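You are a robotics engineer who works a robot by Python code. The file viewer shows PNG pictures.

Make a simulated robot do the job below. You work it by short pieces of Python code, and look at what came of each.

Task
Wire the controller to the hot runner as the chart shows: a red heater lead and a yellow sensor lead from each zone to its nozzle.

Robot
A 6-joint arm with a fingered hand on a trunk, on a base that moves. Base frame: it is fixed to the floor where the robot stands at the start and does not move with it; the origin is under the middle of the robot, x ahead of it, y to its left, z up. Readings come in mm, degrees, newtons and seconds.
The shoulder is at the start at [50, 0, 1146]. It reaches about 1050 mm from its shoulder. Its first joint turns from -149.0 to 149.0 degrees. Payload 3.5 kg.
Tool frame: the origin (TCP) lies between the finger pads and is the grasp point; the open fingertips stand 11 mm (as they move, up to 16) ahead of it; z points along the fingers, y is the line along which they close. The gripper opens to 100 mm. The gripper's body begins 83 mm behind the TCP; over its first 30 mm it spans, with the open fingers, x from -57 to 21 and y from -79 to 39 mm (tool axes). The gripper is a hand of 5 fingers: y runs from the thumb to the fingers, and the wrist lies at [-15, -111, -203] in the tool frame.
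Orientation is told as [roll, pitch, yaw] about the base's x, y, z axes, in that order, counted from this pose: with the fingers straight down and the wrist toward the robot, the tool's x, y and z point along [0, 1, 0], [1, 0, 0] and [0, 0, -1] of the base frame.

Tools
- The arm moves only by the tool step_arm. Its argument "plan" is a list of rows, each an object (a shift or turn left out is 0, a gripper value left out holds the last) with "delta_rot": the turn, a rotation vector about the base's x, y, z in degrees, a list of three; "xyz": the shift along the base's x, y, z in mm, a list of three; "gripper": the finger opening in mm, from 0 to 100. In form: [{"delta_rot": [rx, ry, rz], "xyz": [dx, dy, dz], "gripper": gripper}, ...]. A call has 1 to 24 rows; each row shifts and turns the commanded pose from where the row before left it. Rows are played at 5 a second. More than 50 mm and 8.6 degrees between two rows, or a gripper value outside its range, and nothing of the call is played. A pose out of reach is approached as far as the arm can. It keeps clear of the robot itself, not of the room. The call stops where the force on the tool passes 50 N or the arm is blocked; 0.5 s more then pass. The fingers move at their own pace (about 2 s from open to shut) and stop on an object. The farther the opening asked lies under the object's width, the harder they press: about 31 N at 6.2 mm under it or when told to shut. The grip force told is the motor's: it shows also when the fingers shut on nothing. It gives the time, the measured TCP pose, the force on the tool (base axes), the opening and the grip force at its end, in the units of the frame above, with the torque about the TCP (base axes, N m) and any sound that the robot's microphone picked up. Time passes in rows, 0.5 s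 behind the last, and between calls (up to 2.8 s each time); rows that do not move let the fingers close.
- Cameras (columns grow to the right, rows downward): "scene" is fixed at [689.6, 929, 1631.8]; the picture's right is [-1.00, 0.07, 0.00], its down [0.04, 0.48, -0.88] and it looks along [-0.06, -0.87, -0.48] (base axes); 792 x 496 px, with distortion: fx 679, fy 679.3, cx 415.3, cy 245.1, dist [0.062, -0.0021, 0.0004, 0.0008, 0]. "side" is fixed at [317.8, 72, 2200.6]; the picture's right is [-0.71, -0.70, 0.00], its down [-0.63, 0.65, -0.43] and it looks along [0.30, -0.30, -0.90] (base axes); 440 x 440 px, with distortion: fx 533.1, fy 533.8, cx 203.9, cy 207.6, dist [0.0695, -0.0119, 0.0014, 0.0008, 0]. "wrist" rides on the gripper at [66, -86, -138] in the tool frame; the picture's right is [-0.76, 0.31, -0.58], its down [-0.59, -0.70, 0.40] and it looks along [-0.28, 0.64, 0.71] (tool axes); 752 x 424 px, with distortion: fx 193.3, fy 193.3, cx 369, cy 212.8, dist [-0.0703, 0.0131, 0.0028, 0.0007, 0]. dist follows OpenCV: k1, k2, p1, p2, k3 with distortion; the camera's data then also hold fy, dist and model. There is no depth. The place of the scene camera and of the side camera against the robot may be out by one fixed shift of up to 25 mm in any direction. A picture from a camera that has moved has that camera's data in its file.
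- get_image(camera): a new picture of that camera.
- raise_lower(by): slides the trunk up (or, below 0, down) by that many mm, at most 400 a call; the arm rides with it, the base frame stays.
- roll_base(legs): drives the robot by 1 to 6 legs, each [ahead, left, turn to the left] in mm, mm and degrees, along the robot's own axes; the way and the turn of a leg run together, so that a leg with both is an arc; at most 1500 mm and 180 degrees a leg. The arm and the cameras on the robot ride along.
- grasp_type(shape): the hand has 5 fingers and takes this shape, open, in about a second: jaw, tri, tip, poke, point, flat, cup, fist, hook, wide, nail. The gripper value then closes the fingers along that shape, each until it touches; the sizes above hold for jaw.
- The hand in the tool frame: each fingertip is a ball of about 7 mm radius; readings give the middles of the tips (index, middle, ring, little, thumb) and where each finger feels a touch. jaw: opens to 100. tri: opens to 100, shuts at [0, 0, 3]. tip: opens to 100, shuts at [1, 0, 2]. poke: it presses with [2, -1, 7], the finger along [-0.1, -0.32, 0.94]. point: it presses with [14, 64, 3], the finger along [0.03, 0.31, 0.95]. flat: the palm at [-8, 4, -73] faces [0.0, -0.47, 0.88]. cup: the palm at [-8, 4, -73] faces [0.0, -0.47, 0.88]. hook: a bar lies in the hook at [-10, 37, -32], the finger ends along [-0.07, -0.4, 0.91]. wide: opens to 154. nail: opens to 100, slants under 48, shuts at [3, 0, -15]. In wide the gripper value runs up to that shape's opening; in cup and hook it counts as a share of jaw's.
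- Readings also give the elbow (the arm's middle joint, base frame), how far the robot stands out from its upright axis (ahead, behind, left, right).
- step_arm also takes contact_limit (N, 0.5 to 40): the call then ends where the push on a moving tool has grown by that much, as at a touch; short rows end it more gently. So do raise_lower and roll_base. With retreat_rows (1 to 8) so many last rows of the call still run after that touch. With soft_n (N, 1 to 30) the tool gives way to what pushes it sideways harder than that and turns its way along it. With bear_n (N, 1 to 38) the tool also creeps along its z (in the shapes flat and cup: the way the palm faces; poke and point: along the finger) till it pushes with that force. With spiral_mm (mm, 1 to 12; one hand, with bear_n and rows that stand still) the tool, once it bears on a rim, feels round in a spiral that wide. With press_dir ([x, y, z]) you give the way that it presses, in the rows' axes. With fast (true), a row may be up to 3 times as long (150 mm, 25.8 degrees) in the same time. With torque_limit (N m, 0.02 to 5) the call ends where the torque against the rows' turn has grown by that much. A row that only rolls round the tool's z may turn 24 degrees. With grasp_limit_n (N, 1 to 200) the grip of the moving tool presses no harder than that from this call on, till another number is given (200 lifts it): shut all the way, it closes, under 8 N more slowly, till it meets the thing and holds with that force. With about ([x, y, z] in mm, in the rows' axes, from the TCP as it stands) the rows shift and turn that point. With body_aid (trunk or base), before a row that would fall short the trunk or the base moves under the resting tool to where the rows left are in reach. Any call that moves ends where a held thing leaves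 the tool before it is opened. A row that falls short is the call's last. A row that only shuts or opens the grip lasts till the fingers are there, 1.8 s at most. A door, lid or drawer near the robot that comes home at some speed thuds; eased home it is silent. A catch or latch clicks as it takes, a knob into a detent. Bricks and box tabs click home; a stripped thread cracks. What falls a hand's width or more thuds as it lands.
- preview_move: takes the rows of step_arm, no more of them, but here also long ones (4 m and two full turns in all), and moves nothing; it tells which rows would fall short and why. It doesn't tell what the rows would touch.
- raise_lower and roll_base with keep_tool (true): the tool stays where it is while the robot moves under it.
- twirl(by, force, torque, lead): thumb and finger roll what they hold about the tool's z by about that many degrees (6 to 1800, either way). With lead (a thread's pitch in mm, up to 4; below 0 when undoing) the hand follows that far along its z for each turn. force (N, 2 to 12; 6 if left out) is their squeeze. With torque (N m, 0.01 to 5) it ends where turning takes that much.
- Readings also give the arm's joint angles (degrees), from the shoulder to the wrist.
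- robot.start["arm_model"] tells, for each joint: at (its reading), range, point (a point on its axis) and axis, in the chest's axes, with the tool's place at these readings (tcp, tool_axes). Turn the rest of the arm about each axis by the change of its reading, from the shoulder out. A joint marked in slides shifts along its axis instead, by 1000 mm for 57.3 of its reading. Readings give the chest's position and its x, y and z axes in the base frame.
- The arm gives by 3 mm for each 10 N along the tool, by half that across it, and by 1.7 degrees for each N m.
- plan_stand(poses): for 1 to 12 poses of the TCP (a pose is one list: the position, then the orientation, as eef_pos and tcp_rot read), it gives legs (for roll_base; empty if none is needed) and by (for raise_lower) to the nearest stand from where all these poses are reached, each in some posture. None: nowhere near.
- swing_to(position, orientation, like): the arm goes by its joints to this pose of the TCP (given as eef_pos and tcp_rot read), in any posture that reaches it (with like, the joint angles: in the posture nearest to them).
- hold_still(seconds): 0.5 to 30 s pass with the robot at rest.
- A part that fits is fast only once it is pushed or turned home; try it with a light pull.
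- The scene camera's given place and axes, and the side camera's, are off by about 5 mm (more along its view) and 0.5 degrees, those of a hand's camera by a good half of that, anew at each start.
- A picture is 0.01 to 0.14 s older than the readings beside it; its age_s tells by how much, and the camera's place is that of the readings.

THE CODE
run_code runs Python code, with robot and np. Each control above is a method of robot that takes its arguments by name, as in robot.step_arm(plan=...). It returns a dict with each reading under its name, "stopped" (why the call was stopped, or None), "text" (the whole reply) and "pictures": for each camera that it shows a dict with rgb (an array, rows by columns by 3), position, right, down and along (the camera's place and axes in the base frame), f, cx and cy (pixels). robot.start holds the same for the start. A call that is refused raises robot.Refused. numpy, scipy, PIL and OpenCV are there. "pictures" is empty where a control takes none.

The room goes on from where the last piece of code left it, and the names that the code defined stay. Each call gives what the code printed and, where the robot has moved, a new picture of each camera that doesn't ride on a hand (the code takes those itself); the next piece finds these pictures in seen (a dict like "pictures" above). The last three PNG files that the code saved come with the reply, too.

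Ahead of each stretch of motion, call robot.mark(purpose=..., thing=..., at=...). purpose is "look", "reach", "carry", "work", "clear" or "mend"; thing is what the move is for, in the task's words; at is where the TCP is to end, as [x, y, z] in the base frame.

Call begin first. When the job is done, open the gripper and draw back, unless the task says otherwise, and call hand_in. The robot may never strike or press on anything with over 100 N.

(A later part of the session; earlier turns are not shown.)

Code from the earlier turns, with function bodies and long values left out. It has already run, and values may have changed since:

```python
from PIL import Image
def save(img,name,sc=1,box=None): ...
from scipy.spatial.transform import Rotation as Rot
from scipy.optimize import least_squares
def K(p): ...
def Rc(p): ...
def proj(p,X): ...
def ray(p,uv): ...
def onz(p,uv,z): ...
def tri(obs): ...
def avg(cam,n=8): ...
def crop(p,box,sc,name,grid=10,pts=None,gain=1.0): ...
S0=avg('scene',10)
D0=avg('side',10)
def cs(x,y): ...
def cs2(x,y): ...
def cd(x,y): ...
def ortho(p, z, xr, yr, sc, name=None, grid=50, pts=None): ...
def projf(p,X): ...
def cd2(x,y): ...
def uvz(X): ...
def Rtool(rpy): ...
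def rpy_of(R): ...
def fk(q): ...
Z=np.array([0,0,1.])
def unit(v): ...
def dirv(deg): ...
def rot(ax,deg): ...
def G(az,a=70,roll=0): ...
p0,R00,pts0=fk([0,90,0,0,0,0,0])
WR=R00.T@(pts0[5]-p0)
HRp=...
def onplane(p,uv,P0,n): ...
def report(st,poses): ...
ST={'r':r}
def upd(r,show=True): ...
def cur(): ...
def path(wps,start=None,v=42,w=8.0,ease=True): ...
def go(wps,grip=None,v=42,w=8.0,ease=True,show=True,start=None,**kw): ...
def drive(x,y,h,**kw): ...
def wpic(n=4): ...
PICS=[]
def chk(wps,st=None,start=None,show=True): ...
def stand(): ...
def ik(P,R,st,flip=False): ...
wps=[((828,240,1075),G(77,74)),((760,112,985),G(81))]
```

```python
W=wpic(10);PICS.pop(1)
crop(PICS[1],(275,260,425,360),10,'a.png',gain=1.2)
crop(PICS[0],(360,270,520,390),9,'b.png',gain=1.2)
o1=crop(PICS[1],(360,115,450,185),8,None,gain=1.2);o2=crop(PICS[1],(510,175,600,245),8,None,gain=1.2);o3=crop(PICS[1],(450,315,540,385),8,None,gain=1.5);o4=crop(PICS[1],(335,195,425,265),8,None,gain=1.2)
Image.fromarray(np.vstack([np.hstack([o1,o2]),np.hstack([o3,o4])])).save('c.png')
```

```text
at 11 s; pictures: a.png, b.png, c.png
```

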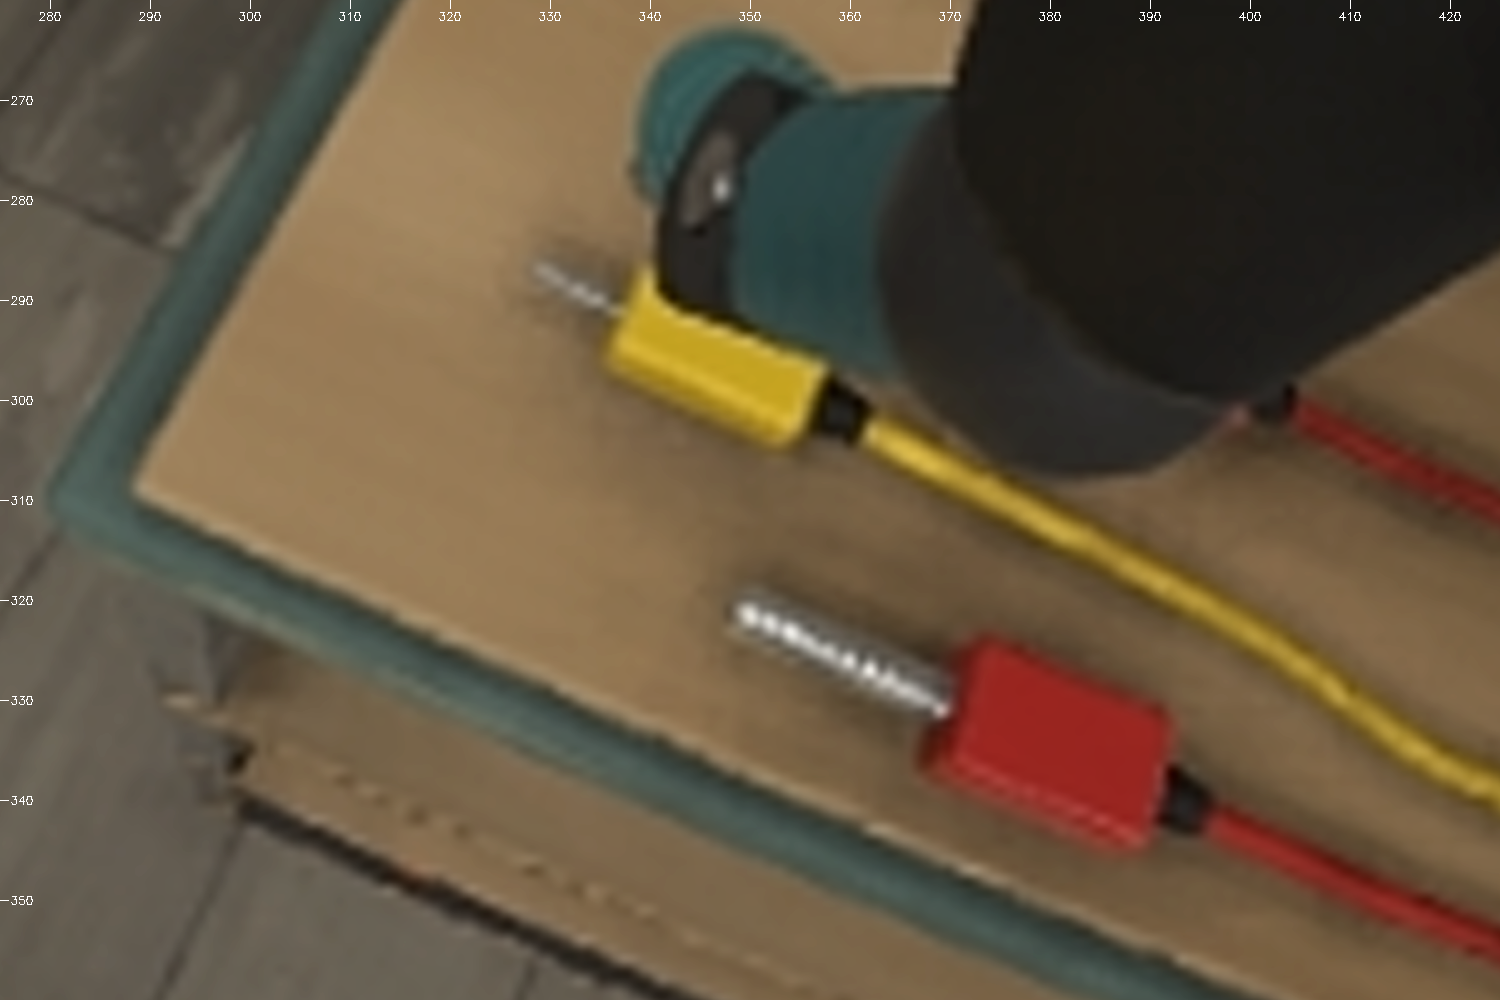

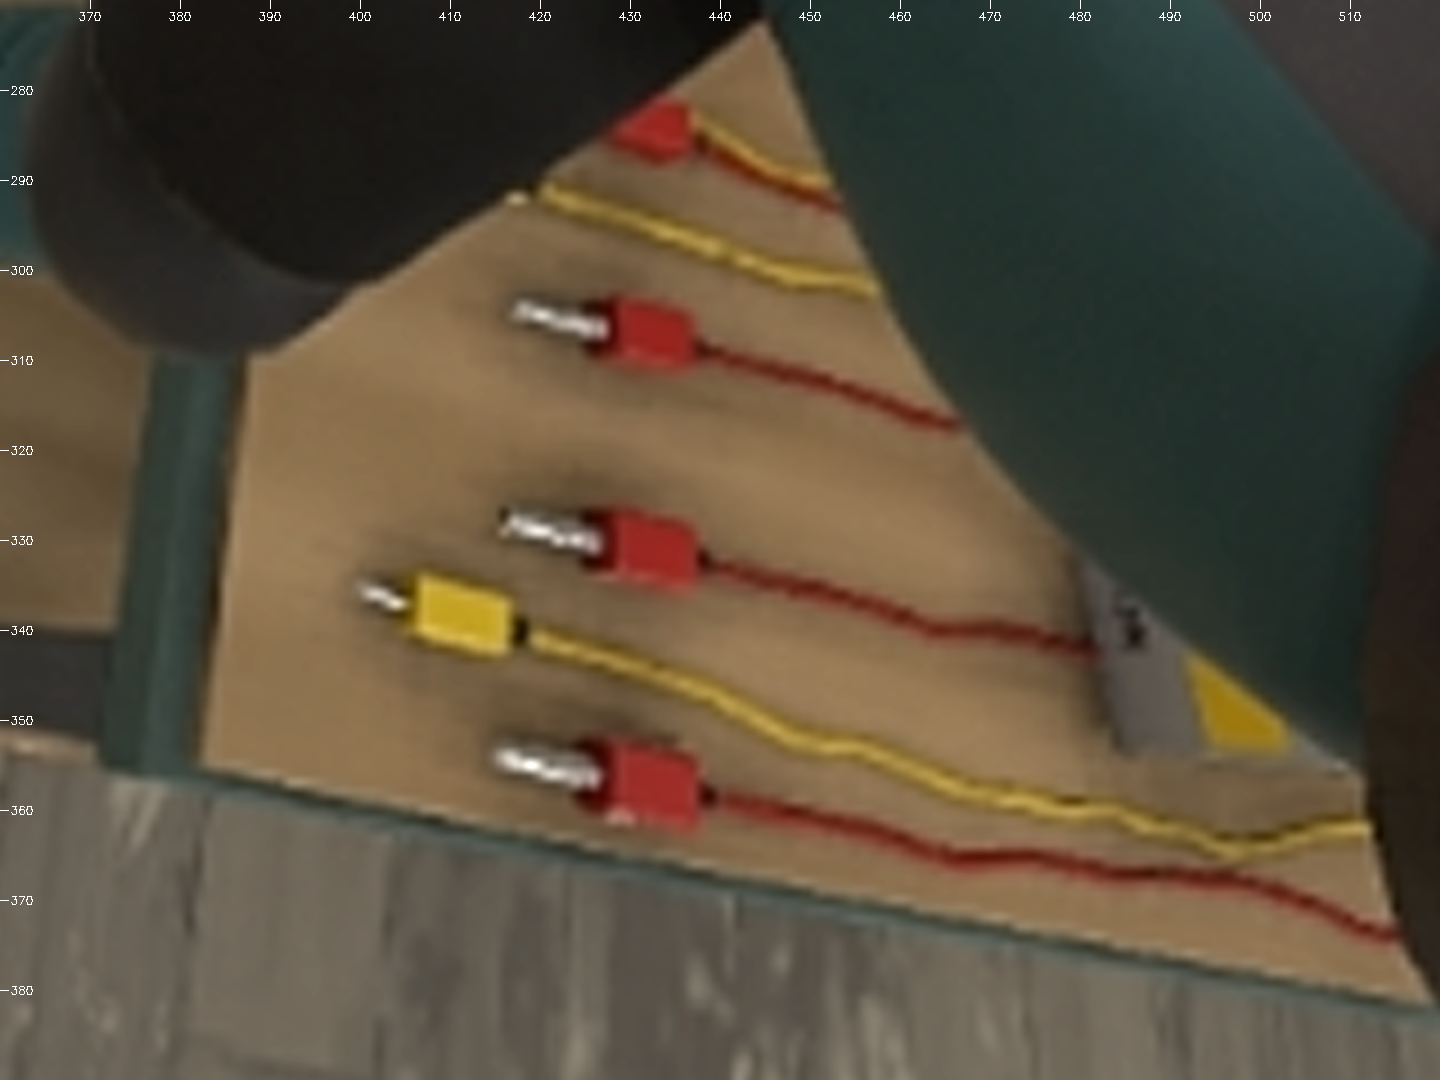

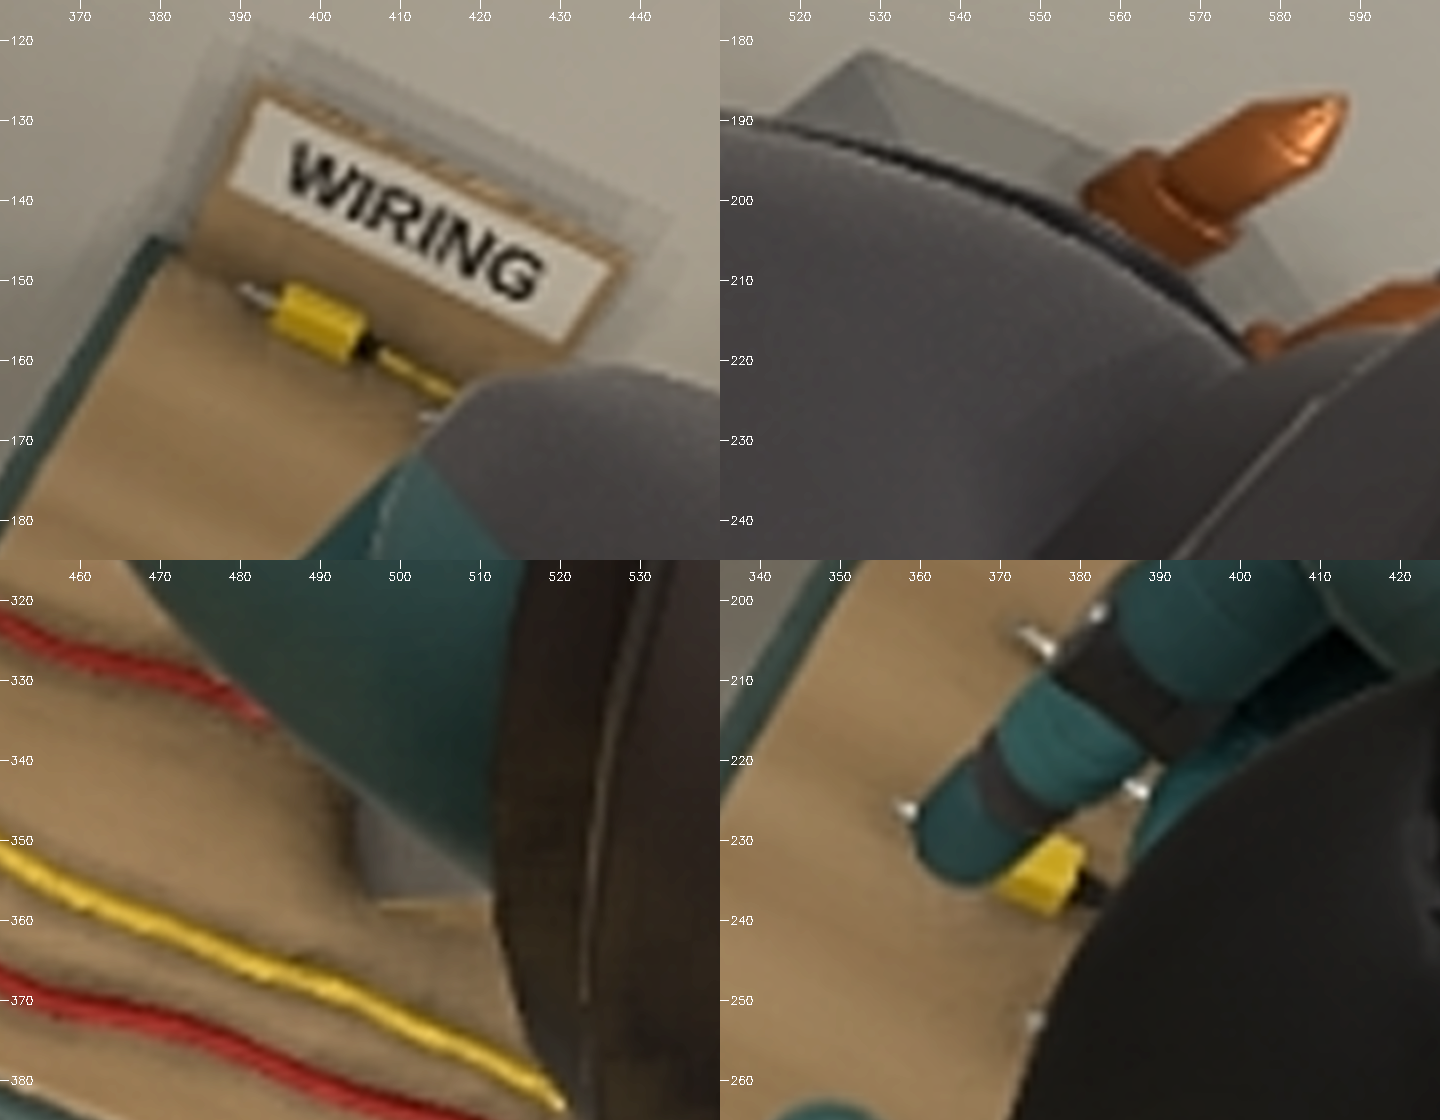

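```python
OBS=[]  # (pic, name, uv, sigma)
def add(p,d,f=None,sg=.5):
    for k,v in d.items(): OBS.append((p,k,np.array(f(*v) if f else v,float),sg))
S0['cam']='scene';D0['cam']='side'
for p in PICS: p['cam']='wrist'
def wpic(n=6):
    p=avg('wrist',n);p['P'],p['R']=cur();p['cam']='wrist';PICS.append(p);return p
add(S0,dict(R1b=(738,238),R2b=(868,245),R3b=(1024,253),R4b=(1168,261),R5b=(1306,270),Y3b=(768,346),Y4b=(901,361),Y5b=(1208,378),Y2b=(350,217),Y1b=(208,336)),cs2,.8)
add(S0,dict(R1t=(681,363),R2t=(814,369),R3t=(989,380),R4t=(1136,389),R5t=(1278,397),Y3t=(696,438),Y4t=(866,463),Y5t=(1180,482),Y2t=(292,307),Y1t=(143,436)),cs2,.7)
add(S0,dict(R1c=(718,280),R2c=(849,286),R3c=(1010,295),R4c=(1155,304),R5c=(1297,312),Y2c=(326,255),Y3c=(735,384),Y4c=(884,402),Y5c=(1194,420),Y1c=(179,379),brd1=(1286,578),brd2=(74,497)),cs2)
add(D0,dict(R1b=(372,549),R2b=(437,653),R3b=(521,780),R4b=(598,900),R5b=(676,1018),Y3b=(283,692),Y4b=(337,806),Y5b=(495,1055),Y2b=(184,246)),cd2)
add(D0,dict(R1t=(228,646),R2t=(297,744),R3t=(378,890),R4t=(458,1003),R5t=(530,1122),Y3t=(168,741),Y4t=(235,880),Y5t=(383,1132),Y2t=(78,312)),cd2,.6)
add(D0,dict(R1c=(330,577),R2c=(398,680),R3c=(480,808),R4c=(556,928),R5c=(633,1047),Y2c=(142,271),Y3c=(234,709),Y4c=(293,837),Y5c=(451,1084),brd1=(362,1302)),cd2,.4)
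add(S0,dict(H_tbA=(170,345),H_tfA=(113,522),H_tfE=(927,491),H_tbE=(927,321),H_bfE=(940,880),H_bfA=(177,917),C_tb5=(95,188),C_tf5=(268,62),C_tb1=(718,286),C_tf1=(858,148),brd3=(1242,233),cR5c=(1187,272),cY5c=(1102,345),cR4c=(1057,272),cR3c=(922,270)),cs,.7)
add(D0,dict(H_tbA=(272,479),H_tfA=(75,650),H_tfE=(470,1019),H_tbE=(666,838),H_bfE=(497,1127),C_tb5=(413,243),C_tf5=(642,167),C_tb1=(592,690),C_tf1=(832,600),C_bf1=(842,750),brd3=(1390,647),brd4=(857,49),cR5c=(1275,678),cY5c=(1138,705),cR4c=(1198,598),cR3c=(1123,518),cR2c=(1064,458),cR1c=(981,358),cY4c=(980,531),cY3c=(909,458),cY2c=(807,138)),cd,.5)
add(S0,{'H_%s%d'%(c,i):v for (c,i),v in zip([(c,i) for c in 'RY' for i in range(5)],[(232,647),(385,640),(536,634),(686,628),(836,622),(254,798),(404,791),(552,784),(699,778),(846,772)])},cs,.3)
add(PICS[1],dict(Y5t=(328.5,286.6),Y5b=(359,301.3),Y5c=(346.8,295.7),R5t=(348.5,321),R5c=(379.6,334.4),R5b=(393.5,340.1),R4b=(402,300.3),brd1=(288,309),Y1c=(399.9,155.4),Y1t=(390,151.1),Y1b=(405.8,158.4),brd2=(381.5,146.9),H_tfA=(528.3,181.3),H_bfE=(496.5,357.9),Y3t=(372.3,203.4),Y4t=(357.1,225.4),Y4b=(381.3,236.1),R3t=(373.8,252.1)),None,.6)
add(PICS[0],dict(Y5t=(399.8,335.3),Y5c=(410.8,338.3),Y5b=(417.8,340.3),R5t=(415.2,354.1),R5c=(430.9,357.2),R5b=(438.6,358.6),R4t=(415.9,327.8),R4c=(431.3,331.1),R4b=(438.3,332.3),R3t=(417.1,304.2),R3c=(431.3,307.1),brd1=(382.1,355.1),H_bfE=(484.4,353.9)),None,.5)
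TOBS=[(PICS[1],np.array([0.6,23.5,4.3]),(365.3,229.8),.8),(PICS[1],np.array([0.2,-23.8,2.8]),(347.5,271.8),.8)]
for p,X,uv,_ in TOBS: print('tip',proj(p,p['P']+p['R']@X),uv)
PAR=dict(zb=872.,hY=7.,hR=8.,Hx=830.,Hy=-118.,Ha=91.,Hw=234.,Hd=107.,Ht=1015.,Hb=875.,Hs=44.5,HzR=970.,HzY=916.,
         Cx=845.,Cy=-394.,Ca=-114.,Cw=234.,Cd=107.,Ct=1015.,Cb=875.,Cs=44.5,CzR=970.,CzY=916.)
CAL={'scene':np.zeros(6),'side':np.zeros(6),'wrist':np.zeros(6)}
PT={}
def fix(p,cal=None):
    c=(cal or CAL)[p['cam']];q=dict(p);M=Rc(p)
    Mn=Rot.from_rotvec(np.radians(c[3:])).as_matrix()@M
    q['position']=p['position']+(p['R']@c[:3] if p['cam']=='wrist' else c[:3])
    q['right'],q['down'],q['along']=Mn;return q
def mpoint(k,par,pt):
    if k[:2] in('H_','C_'):
        b=k[0];n=dirv(par[b+'a']);t=np.cross(Z,n);o=np.array([par[b+'x'],par[b+'y'],0]) # t: to the right seen from the front
        s_=k[2:]
        if s_[0] in 'RY': return o+t*(int(s_[1])-2)*par[b+'s']+Z*par[b+'z'+s_[0]]
        return o+Z*par[b+s_[0]]-(n*par[b+'d'] if s_[1]=='b' else 0)+t*par[b+'w']/2*(-1 if s_[2] in 'A1' else 1)
    q=pt[k]
    if k.startswith('brd'): return np.array([q[0],q[1],par['zb']])
    if k.startswith('x'): return q
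    return np.array([q[0],q[1],par['zb']+par['h'+k.lstrip('c')[0]]])
PRI=[]
def ba(show=True):
    for p,k,uv,sg in OBS:
        if k[:2] not in('H_','C_') and k not in PT: PT[k]=onz(fix(p),uv,880)[0][:(3 if k.startswith('x') else 2)]
    pk=list(PAR);tk=list(PT)
    x0=np.r_[[PAR[k] for k in pk],CAL['scene'],CAL['side'],CAL['wrist'],np.concatenate([PT[k] for k in tk])]
    pics={}
    for o in OBS: pics.setdefault(id(o[0]),(o[0],[]))[1].append(o)
    def un(x):
        par=dict(zip(pk,x));n=len(pk);cal={'scene':x[n:n+6],'side':x[n+6:n+12],'wrist':x[n+12:n+18]};n+=18;pt={}
        for k in tk: m=len(PT[k]);pt[k]=x[n:n+m];n+=m
        return par,cal,pt
    def res(x,det=False):
        par,cal,pt=un(x);out=[];names=[];cache={}
        for p,os_ in pics.values():
            for o in os_:
                if o[1] not in cache: cache[o[1]]=mpoint(o[1],par,pt)
            e=projf(fix(p,cal),np.array([cache[o[1]] for o in os_]))-np.array([o[2] for o in os_])
            out.append((e/np.array([o[3] for o in os_])[:,None]).ravel());names+=[(p['cam'],o[1],e_) for o,e_ in zip(os_,e)]
        if det: return names
        for p,X,uv,sg in TOBS: out.append((projf(fix(p,cal),p['P']+p['R']@X)[0]-uv)/sg)
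        out+=[(cal['scene'][:3]-cal['side'][:3])/7,(cal['scene'][:3]+cal['side'][:3])/30,cal['scene'][3:]/.4,cal['side'][3:]/.4,cal['wrist'][:3]/2,cal['wrist'][3:]/.25]
        out.append([(par['hY']-7)/1,(par['hR']-8)/1,(par['Cs']-par['Hs'])/1,(par['CzR']-par['HzR'])/2,(par['CzY']-par['HzY'])/2,(par['Ct']-par['Ht'])/2,(par['Cb']-par['Hb'])/2])
        out.append([f(par,cal) for f in PRI])
        return np.concatenate(out)
    so=least_squares(res,x0,loss='soft_l1',f_scale=1.5,x_scale='jac',max_nfev=25)
    par,cal,pt=un(so.x);PAR.update(par);CAL.update(cal);PT.update(pt)
    sd=np.sqrt(np.diag(np.linalg.pinv(so.jac.T@so.jac)))
    if show:
        print(' '.join('%s=%.1f(%.1f)'%(k,PAR[k],sd[i]) for i,k in enumerate(pk)))
        for k in CAL: print(k,np.round(CAL[k],2).tolist())
        print('rms',np.sqrt(np.mean(so.fun**2)),[(a,b,np.round(c,1).tolist()) for a,b,c in res(so.x,True) if np.abs(c).max()>1.3])
def MP(k): return mpoint(k,PAR,PT)
ba()
for k in ['Y1','Y2','Y3','Y4','Y5','R1','R2','R3','R4','R5']:
    c,t,b=MP(k+'c'),MP(k+'t'),MP(k+'b');d=t-b
    print(k,c,'az %.1f tip %.1f boot %.1f'%(np.degrees(np.arctan2(d[1],d[0])),np.linalg.norm(t-c),np.linalg.norm(b-c)))
```

```text
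tip [[369.4 231.2]] (365.3, 229.8)
tip [[353.6 274.4]] (347.5, 271.8)
zb=863.7(2.1) hY=7.6(0.7) hR=8.6(0.7) Hx=836.2(1.4) Hy=-135.6(1.5) Ha=90.4(0.3) Hw=237.8(1.3) Hd=108.4(1.3) Ht=1010.9(2.1) Hb=867.8(2.5) Hs=45.1(0.3) HzR=965.9(2.1) HzY=910.8(2.2) Cx=850.6(2.1) Cy=-416.4(2.7) Ca=-113.6(0.3) Cw=235.3(1.7) Cd=108.3(1.4) Ct=1011.1(2.3) Cb=866.5(3.3) Cs=45.1(1.0) CzR=965.9(2.9) CzY=910.8(3.0)
scene [-9.8, -10.0, 4.11, 0.39, 0.26, 0.14]
side [-7.76, -11.73, 4.64, -0.01, -0.17, -0.04]
wrist [-4.3, 0.05, -1.28, -0.07, -0.05, 0.28]
rms 0.6793083964128234 [('scene', 'R1b', [-0.2, 1.6]), ('scene', 'R2b', [-0.3, 1.9]), ('scene', 'R3b', [-0.2, 2.0]), ('scene', 'R4b', [-0.2, 2.1]), ('scene', 'R5b', [-0.1, 1.8]), ('scene', 'Y4b', [-0.7, 1.5])]
Y1 [1111.6   47.7  871.3] az 81.5 tip 27.9 boot 19.2
Y2 [1079.4  -16.9  871.3] az 81.3 tip 28.4 boot 19.4
Y3 [914.6  66.8 871.3] az 67.7 tip 25.9 boot 19.2
Y4 [860.6  81.  871.3] az 82.6 tip 26.9 boot 18.3
Y5 [750.3  97.7 871.3] az 79.9 tip 27.8 boot 18.4
R1 [929.8  10.9 872.3] az 81.6 tip 43.9 boot 19.5
R2 [880.5  18.3 872.3] az 79.8 tip 42.7 boot 18.2
R3 [820.5  28.2 872.3] az 84.2 tip 44.3 boot 18.6
R4 [766.7  37.1 872.3] az 82.4 tip 43.8 boot 18.8
R5 [714.3  45.8 872.3] az 81.5 tip 43.1 boot 19.3
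at 11 s; pictures: none, as the robot has not moved
```

```python
TIPC=np.array([0.5,0,3.5])   # middle between the fingertips, tool frame
def tcp_for(X,R): return np.array(X,float)-R@TIPC
Rg=G(80.5)
Xg=MP('Y5c')-dirv(80.5)*1.0+Z*1.5
go([(tcp_for(Xg+Z*35,Rg),Rg)],grip=26,v=35)
print(ST['r']['fingertips'])
W=wpic()
allp=[MP(k+e) for k in ['Y1','Y2','Y3','Y4','Y5','R1','R2','R3','R4','R5'] for e in 'tcb']+[MP(k) for k in ('brd1','brd2','H_bfE','H_tfA','H_tfE')]
crop(W,(260,180,480,380),6.5,'a.png',gain=1.2,pts=proj(fix(W),allp))
crop(W,(340,80,620,380),4.5,'b.png',gain=1.2,grid=20,pts=proj(fix(W),allp))
```

```text
t 12.2 pos [748.1, 95.5, 909.8] rpy [20.2, 0.3, -9.9] F [-0.1, -0.6, -0.1] w 26.8 0.0 q [7.3, 77.6, 0.0, 1.5, 38.8, -56.3, -36.6]  
    joints allow a turn about the tool's z of: [150.0, -110.0]
[[-0.9, 20.3, 4.6], [-9.2, -11.6, -31.9], [-23.1, -17.6, -41.6], [-33.2, -16.9, -49.3], [-0.7, -21.9, 2.7]]
at 12 s; pictures: scene, side, a.png, b.png
```

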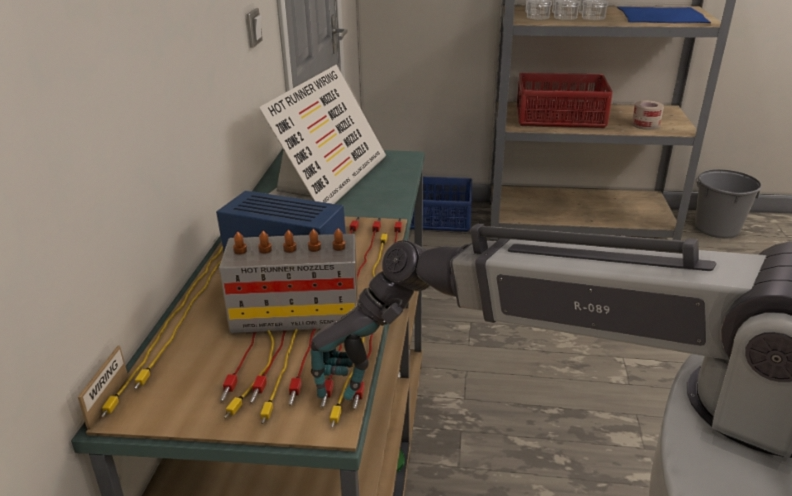

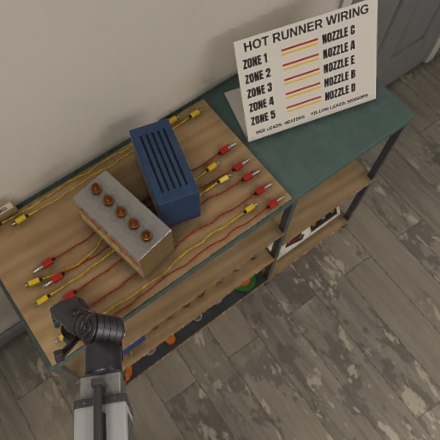

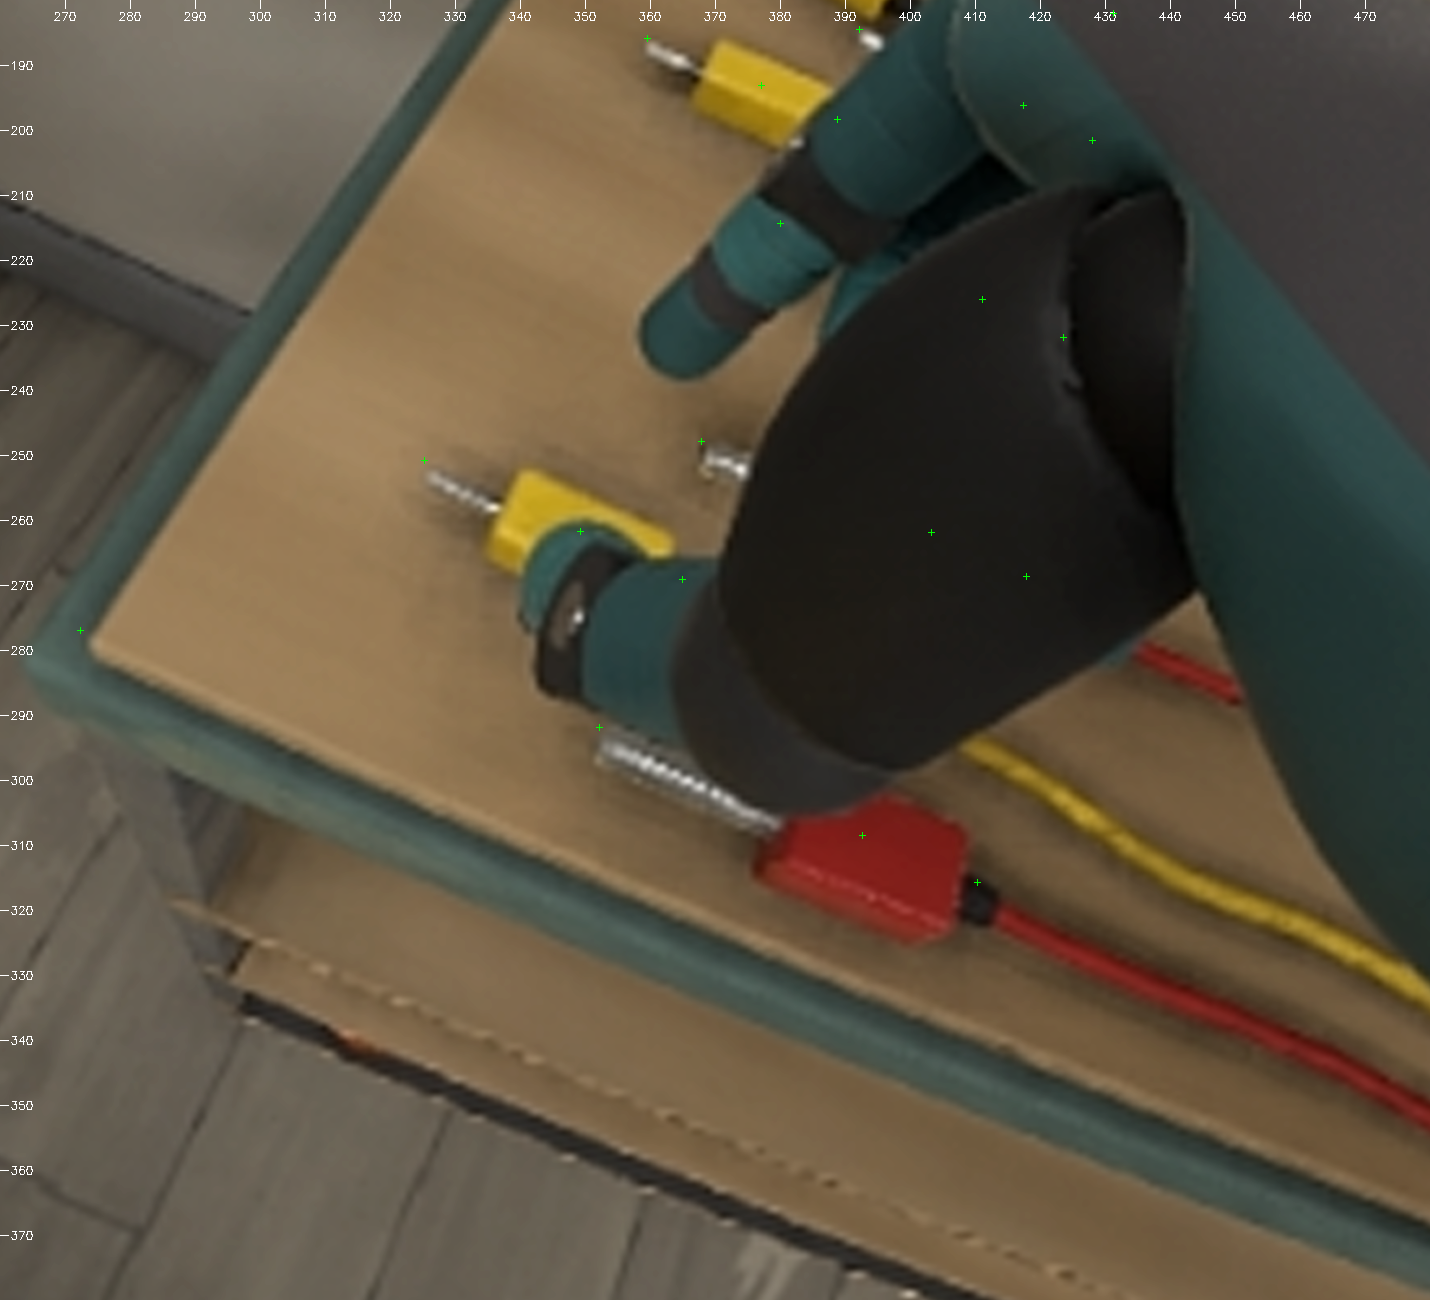

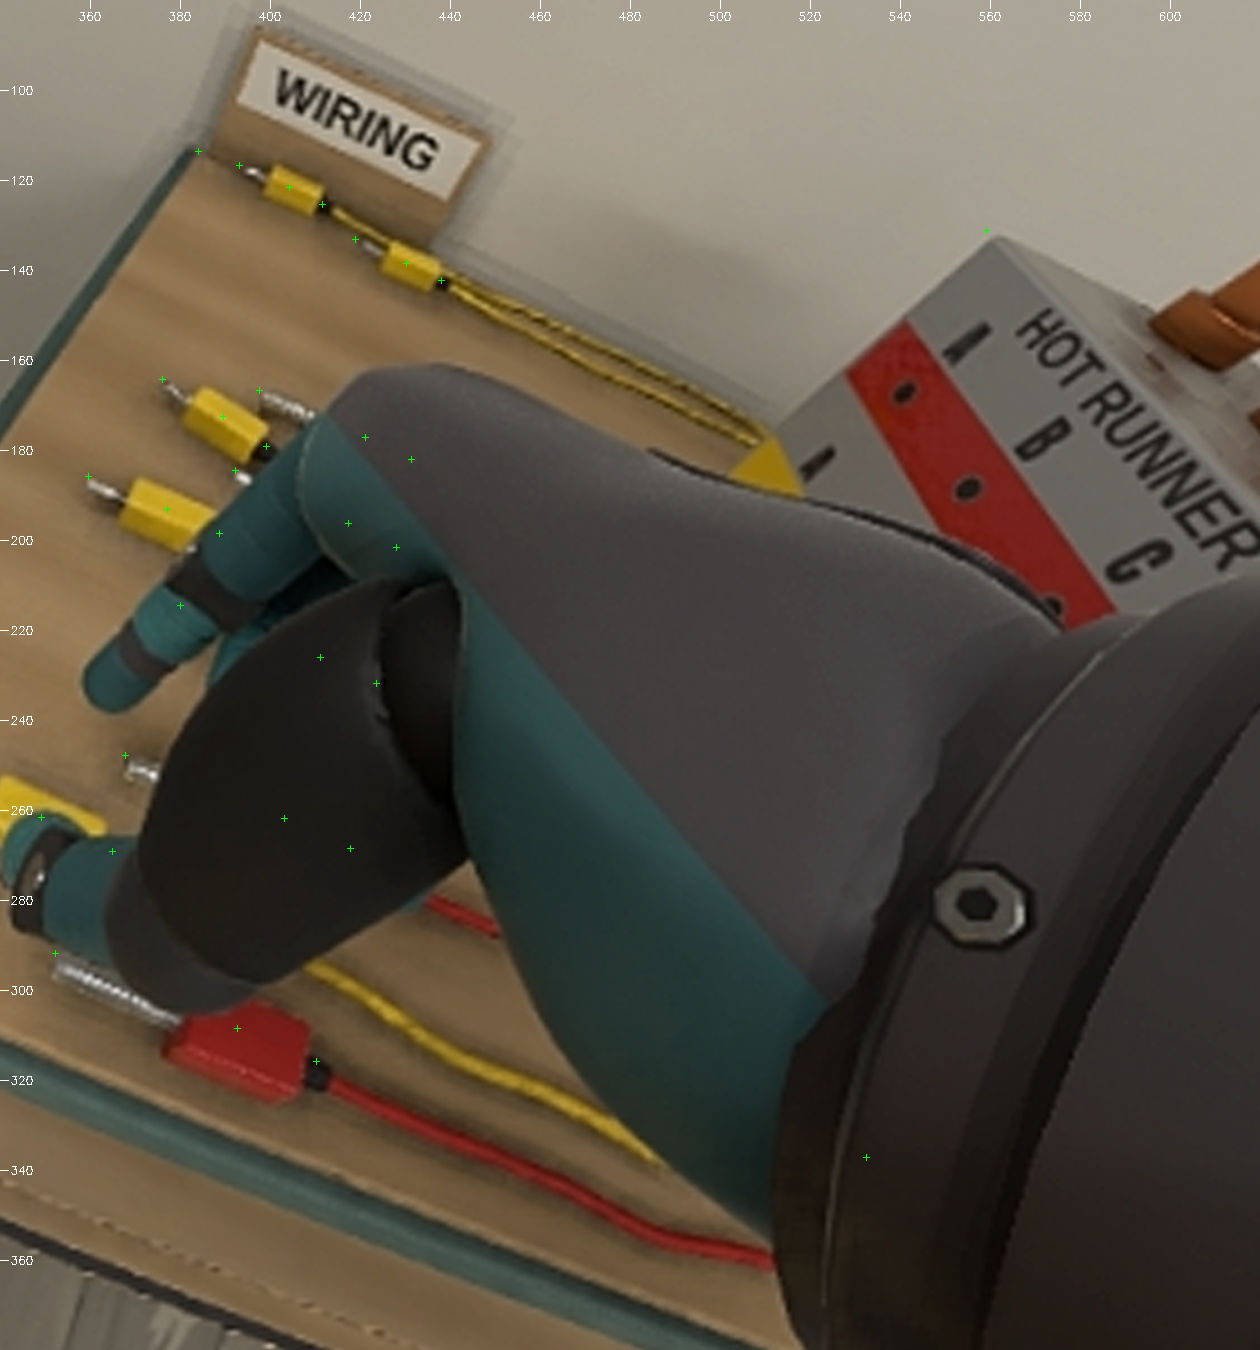

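```python
for p in PICS: print(p['R'].T@(p['position']-p['P']),np.round(Rc(p)@p['R'],3).tolist())
fa=lambda x,y:(260+x/6.5,180+y/6.5);fb=lambda x,y:(340+x/4.5,80+y/4.5)
add(PICS[2],dict(Y5t=(424,475),Y4t=(646,45),R5t=(598,746),R5c=(862,868),R5b=(979,906),R4t=(701,459),brd1=(88,648)),fa,.6)
add(PICS[2],dict(Y1t=(243,169),Y1c=(294,191),Y1b=(326,208),Y2t=(361,245),Y2c=(412,267),Y2b=(443,284),Y3t=(163,384),Y3c=(226,425),Y3b=(264,455),R1t=(260,397),H_tfA=(998,234),H_R0=(904,394),H_R1=(968,489),brd2=(198,153)),fb,.6)
TOBS.append((PICS[2],np.array([0,20.6,4.4]),fa(684,335),.8));TOBS.append((PICS[2],np.array([0,-21.3,2.8]),fa(578,577),.8))
def fix(p,cal=None,own=None):
    c=(cal or CAL)[p['cam']];q=dict(p);M=Rc(p)
    Mn=Rot.from_rotvec(np.radians(c[3:])).as_matrix()@M
    pos=p['position']+(p['R']@c[:3] if p['cam']=='wrist' else c[:3])
    if own is None: own=p.get('own')
    if own is not None and p['cam']=='wrist':
        D=Rot.from_rotvec(np.radians(own[3:])).as_matrix();pos=p['P']+D@(pos-p['P'])+own[:3];Mn=Mn@D.T
    q['position']=pos;q['right'],q['down'],q['along']=Mn;return q
SGP=[.5,.2]
def ba(show=True):
    for p,k,uv,sg in OBS:
        if k[:2] not in('H_','C_') and k not in PT: PT[k]=onz(fix(p),uv,872)[0][:(3 if k.startswith('x') else 2)]
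    pk=list(PAR);tk=list(PT);pics={}
    for o in OBS: pics.setdefault(id(o[0]),(o[0],[]))[1].append(o)
    wp=[p for p,_ in pics.values() if p['cam']=='wrist']
    x0=np.r_[[PAR[k] for k in pk],CAL['scene'],CAL['side'],CAL['wrist'],np.concatenate([PT[k] for k in tk]),np.concatenate([p.get('own',np.zeros(6)) for p in wp])]
    def un(x):
        par=dict(zip(pk,x));n=len(pk);cal={'scene':x[n:n+6],'side':x[n+6:n+12],'wrist':x[n+12:n+18]};n+=18;pt={}
        for k in tk: m=len(PT[k]);pt[k]=x[n:n+m];n+=m
        return par,cal,pt,{id(p):x[n+6*i:n+6*i+6] for i,p in enumerate(wp)}
    def res(x,det=False):
        par,cal,pt,own=un(x);out=[];names=[];cache={}
        for p,os_ in pics.values():
            for o in os_:
                if o[1] not in cache: cache[o[1]]=mpoint(o[1],par,pt)
            e=projf(fix(p,cal,own.get(id(p))),np.array([cache[o[1]] for o in os_]))-np.array([o[2] for o in os_])
            out.append((e/np.array([o[3] for o in os_])[:,None]).ravel());names+=[(p['cam'],o[1],e_) for o,e_ in zip(os_,e)]
        if det: return names
        for p,X,uv,sg in TOBS: out.append((projf(fix(p,cal,np.zeros(6)),p['P']+p['R']@X)[0]-uv)/sg)
        for o in own.values(): out+=[o[:3]/SGP[0],o[3:]/SGP[1]]
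        out+=[(cal['scene'][:3]-cal['side'][:3])/7,(cal['scene'][:3]+cal['side'][:3])/30,cal['scene'][3:]/.4,cal['side'][3:]/.4,cal['wrist'][:3]/2,cal['wrist'][3:]/.25]
        out.append([(par['hY']-7)/1,(par['hR']-8)/1,(par['Cs']-par['Hs'])/1,(par['CzR']-par['HzR'])/2,(par['CzY']-par['HzY'])/2,(par['Ct']-par['Ht'])/2,(par['Cb']-par['Hb'])/2])
        out.append([f(par,cal) for f in PRI])
        return np.concatenate(out)
    so=least_squares(res,x0,loss='soft_l1',f_scale=1.5,x_scale='jac',max_nfev=15)
    par,cal,pt,own=un(so.x);PAR.update(par);CAL.update(cal);PT.update(pt)
    for p in wp: p['own']=own[id(p)]
    sd=np.sqrt(np.diag(np.linalg.pinv(so.jac.T@so.jac)))
    if show:
        print(' '.join('%s=%.1f(%.1f)'%(k,PAR[k],sd[i]) for i,k in enumerate(pk)))
        for k in CAL: print(k,np.round(CAL[k],2).tolist())
        print('own',[np.round(o,2).tolist() for o in own.values()])
        print('rms',np.sqrt(np.mean(so.fun**2)),[(a,b,np.round(c,1).tolist()) for a,b,c in res(so.x,True) if np.abs(c).max()>1.3])
OBS[:]=[o for o in OBS if not(o[0] is S0 and o[1].endswith('b'))]
ba()
def plugs():
  for k in ['Y1','Y2','Y3','Y4','Y5','R1','R2','R3','R4','R5']:
    c,t,b=MP(k+'c'),MP(k+'t'),MP(k+'b');d=t-b
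    print(k,c,'az %.1f tip %.1f boot %.1f'%(np.degrees(np.arctan2(d[1],d[0])),np.linalg.norm(t-c),np.linalg.norm(b-c)))
plugs()
```

```text
[  65.  -86. -138.] [[-0.757, 0.309, -0.576], [-0.589, -0.704, 0.396], [-0.284, 0.639, 0.715]]
[  65.9  -86.5 -138.1] [[-0.757, 0.303, -0.579], [-0.588, -0.703, 0.401], [-0.285, 0.644, 0.71]]
[  66.   -86.3 -138.6] [[-0.756, 0.306, -0.579], [-0.59, -0.702, 0.398], [-0.285, 0.643, 0.711]]
zb=861.5(2.1) hY=7.3(0.6) hR=8.3(0.6) Hx=833.7(1.6) Hy=-136.6(1.7) Ha=90.3(0.3) Hw=238.0(1.4) Hd=108.9(1.2) Ht=1009.7(2.1) Hb=866.5(2.5) Hs=45.2(0.3) HzR=964.6(2.1) HzY=909.4(2.2) Cx=847.4(2.4) Cy=-418.4(3.1) Ca=-113.7(0.3) Cw=235.8(1.8) Cd=108.6(1.4) Ct=1009.9(2.3) Cb=865.2(3.3) Cs=45.2(1.0) CzR=964.6(2.9) CzY=909.4(3.0)
scene [-9.61, -8.82, 3.32, 0.37, 0.12, 0.06]
side [-9.71, -9.4, 5.84, -0.03, -0.32, -0.17]
wrist [-4.41, 0.26, -1.49, 0.15, 0.02, 0.12]
own [[-0.89, -0.19, -0.0, -0.04, 0.14, -0.11], [0.04, -0.05, 0.02, -0.05, -0.06, 0.01], [0.8, 0.25, -0.02, 0.1, 0.03, 0.13]]
rms 0.5749043464131612 [('wrist', 'R5c', [0.1, -1.6])]
Y1 [1110.5   45.1  868.8] az 81.3 tip 28.1 boot 17.9
Y2 [1078.1  -19.4  868.8] az 81.8 tip 28.1 boot 18.0
Y3 [913.   65.1 868.8] az 66.4 tip 26.6 boot 17.9
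Y4 [858.9  79.7 868.8] az 82.8 tip 27.8 boot 17.4
Y5 [748.6  96.9 868.8] az 79.7 tip 28.1 boot 18.0
R1 [928.1   9.1 869.8] az 82.2 tip 44.4 boot 18.0
R2 [878.8  16.7 869.8] az 80.4 tip 42.8 boot 16.6
R3 [818.8  26.8 869.8] az 84.2 tip 44.6 boot 17.2
R4 [764.8  35.9 869.8] az 82.5 tip 44.2 boot 18.3
R5 [711.9  44.8 869.8] az 81.1 tip 43.6 boot 19.3
at 12 s; pictures: none, as the robot has not moved
```

```python
Rg=G(80)
Xg=MP('Y5c')-dirv(80)*1.0;Xg[2]=876
go([(tcp_for(Xg,Rg),Rg)],v=20)
r=upd(robot.step_arm(plan=[{'xyz':[0,0,-1]}]*10,contact_limit=2))
print(r['text'])
```

```text
t 12.9 pos [746.9, 93.7, 879.7] rpy [19.8, -0.4, -9.9] F [0.0, -0.7, 0.6] w 26.9 0.1 q [7.3, 74.3, 0.0, 1.8, 40.5, -53.1, -39.7]  
    joints allow a turn about the tool's z of: [160.0, -110.0]
t 15.4 pos [749.0, 94.5, 871.9] rpy [19.7, -0.3, -10.0] F [0.6, 0.4, 0.6] w 27.1 0.0 q [7.3, 73.4, 0.0, 2.0, 40.8, -52.5, -40.3] STOP: stopped in row 10: the force on the tool changed by as much as was asked; the commanded pose now lies on the row's line, as far along as the tool got
    touch: [-, -, -, -, [-4.9, -21.2, 11.2]] | joints allow a turn about the tool's z of: [160.0, -110.0] | stopped in row 10: the force on the tool changed by as much as was asked; the commanded pose now lies on the row's line, as far along as the tool got
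t: 15.4
eef_pos: [749.0, 94.5, 871.9]
tcp_rot: [19.7, -0.3, -10.0]
force: [0.6, 0.4, 0.6]
moment: [0.02, 0.0, -0.02]
grip_width: 27.1
grasp_force: 0.0
shape: tip
fingertips: [[-0.9, 20.3, 4.6], [-9.2, -11.6, -31.9], [-23.1, -17.6, -41.6], [-33.2, -16.9, -49.3], [-0.7, -21.9, 2.7]]
touch: [-, -, -, -, [-4.9, -21.2, 11.2]]
joint angles: [7.3, 73.4, 0.0, 2.0, 40.8, -52.5, -40.3]
elbow: [548.3, 90.2, 1084.0]
joints allow a turn about the tool's z of: [160.0, -110.0]
trunk travel left (down, up): [-699.0, 11.0]
robot x, y, heading: [187.4, 355.3, -29.9]
stands out: [671.0, 325.0, 310.0, 310.0]
chest position: [188.3, 357.7, 1203.8]
chest axes: [[0.8653, -0.5012, 0.0008], [0.5012, 0.8653, -0.0006], [-0.0004, 0.0009, 1.0]]
stopped in row 10: the force on the tool changed by as much as was asked; the commanded pose now lies on the row's line, as far along as the tool got
at 15 s; pictures: scene, side
```

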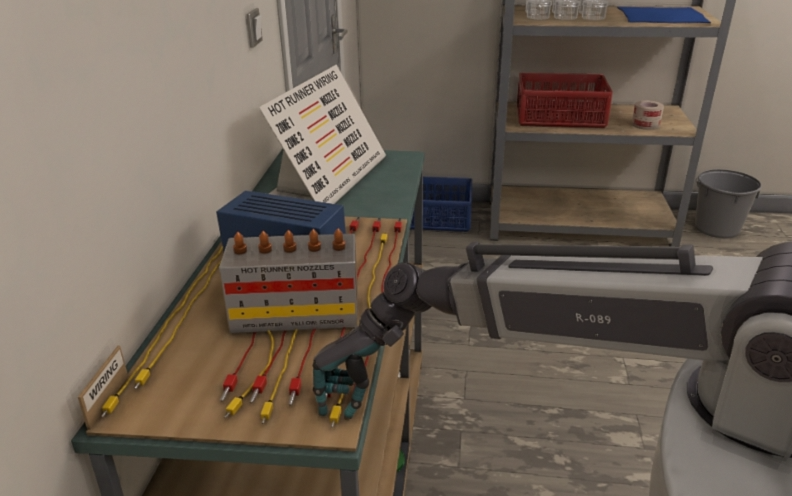

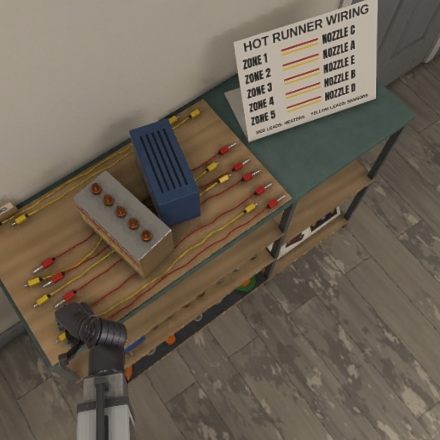

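```python
PRI.append(lambda par,cal:(par['zb']-859.8)/.6)
W=wpic()
r=upd(robot.step_arm(plan=[{'xyz':[0,0,1.0]},{'gripper':0}]))
print(r['fingertips'])
W2=wpic()
o1=crop(W,(300,190,420,300),6,None,gain=1.3);o2=crop(W2,(300,190,420,300),6,None,gain=1.3)
Image.fromarray(np.hstack([o1,o2])).save('a.png')
crop(W2,(340,60,640,380),4,'b.png',gain=1.2,grid=20)
```

```text
t 18.1 pos [748.6, 94.2, 872.0] rpy [19.7, -0.3, -10.0] F [-0.1, 0.2, -0.4] w 9.5 29.3 q [7.4, 73.4, 0.0, 2.0, 40.8, -52.5, -40.4]  
    touch: [[0.6, 12.0, 2.2], -, -, -, [1.1, -1.4, 2.8]] | joints allow a turn about the tool's z of: [160.0, -110.0]
[[0.4, 16.0, 2.7], [-8.8, -12.8, -34.9], [-22.8, -19.3, -47.4], [-32.9, -16.8, -56.7], [2.7, -6.4, 2.8]]
at 18 s; pictures: scene, side, a.png, b.png
```

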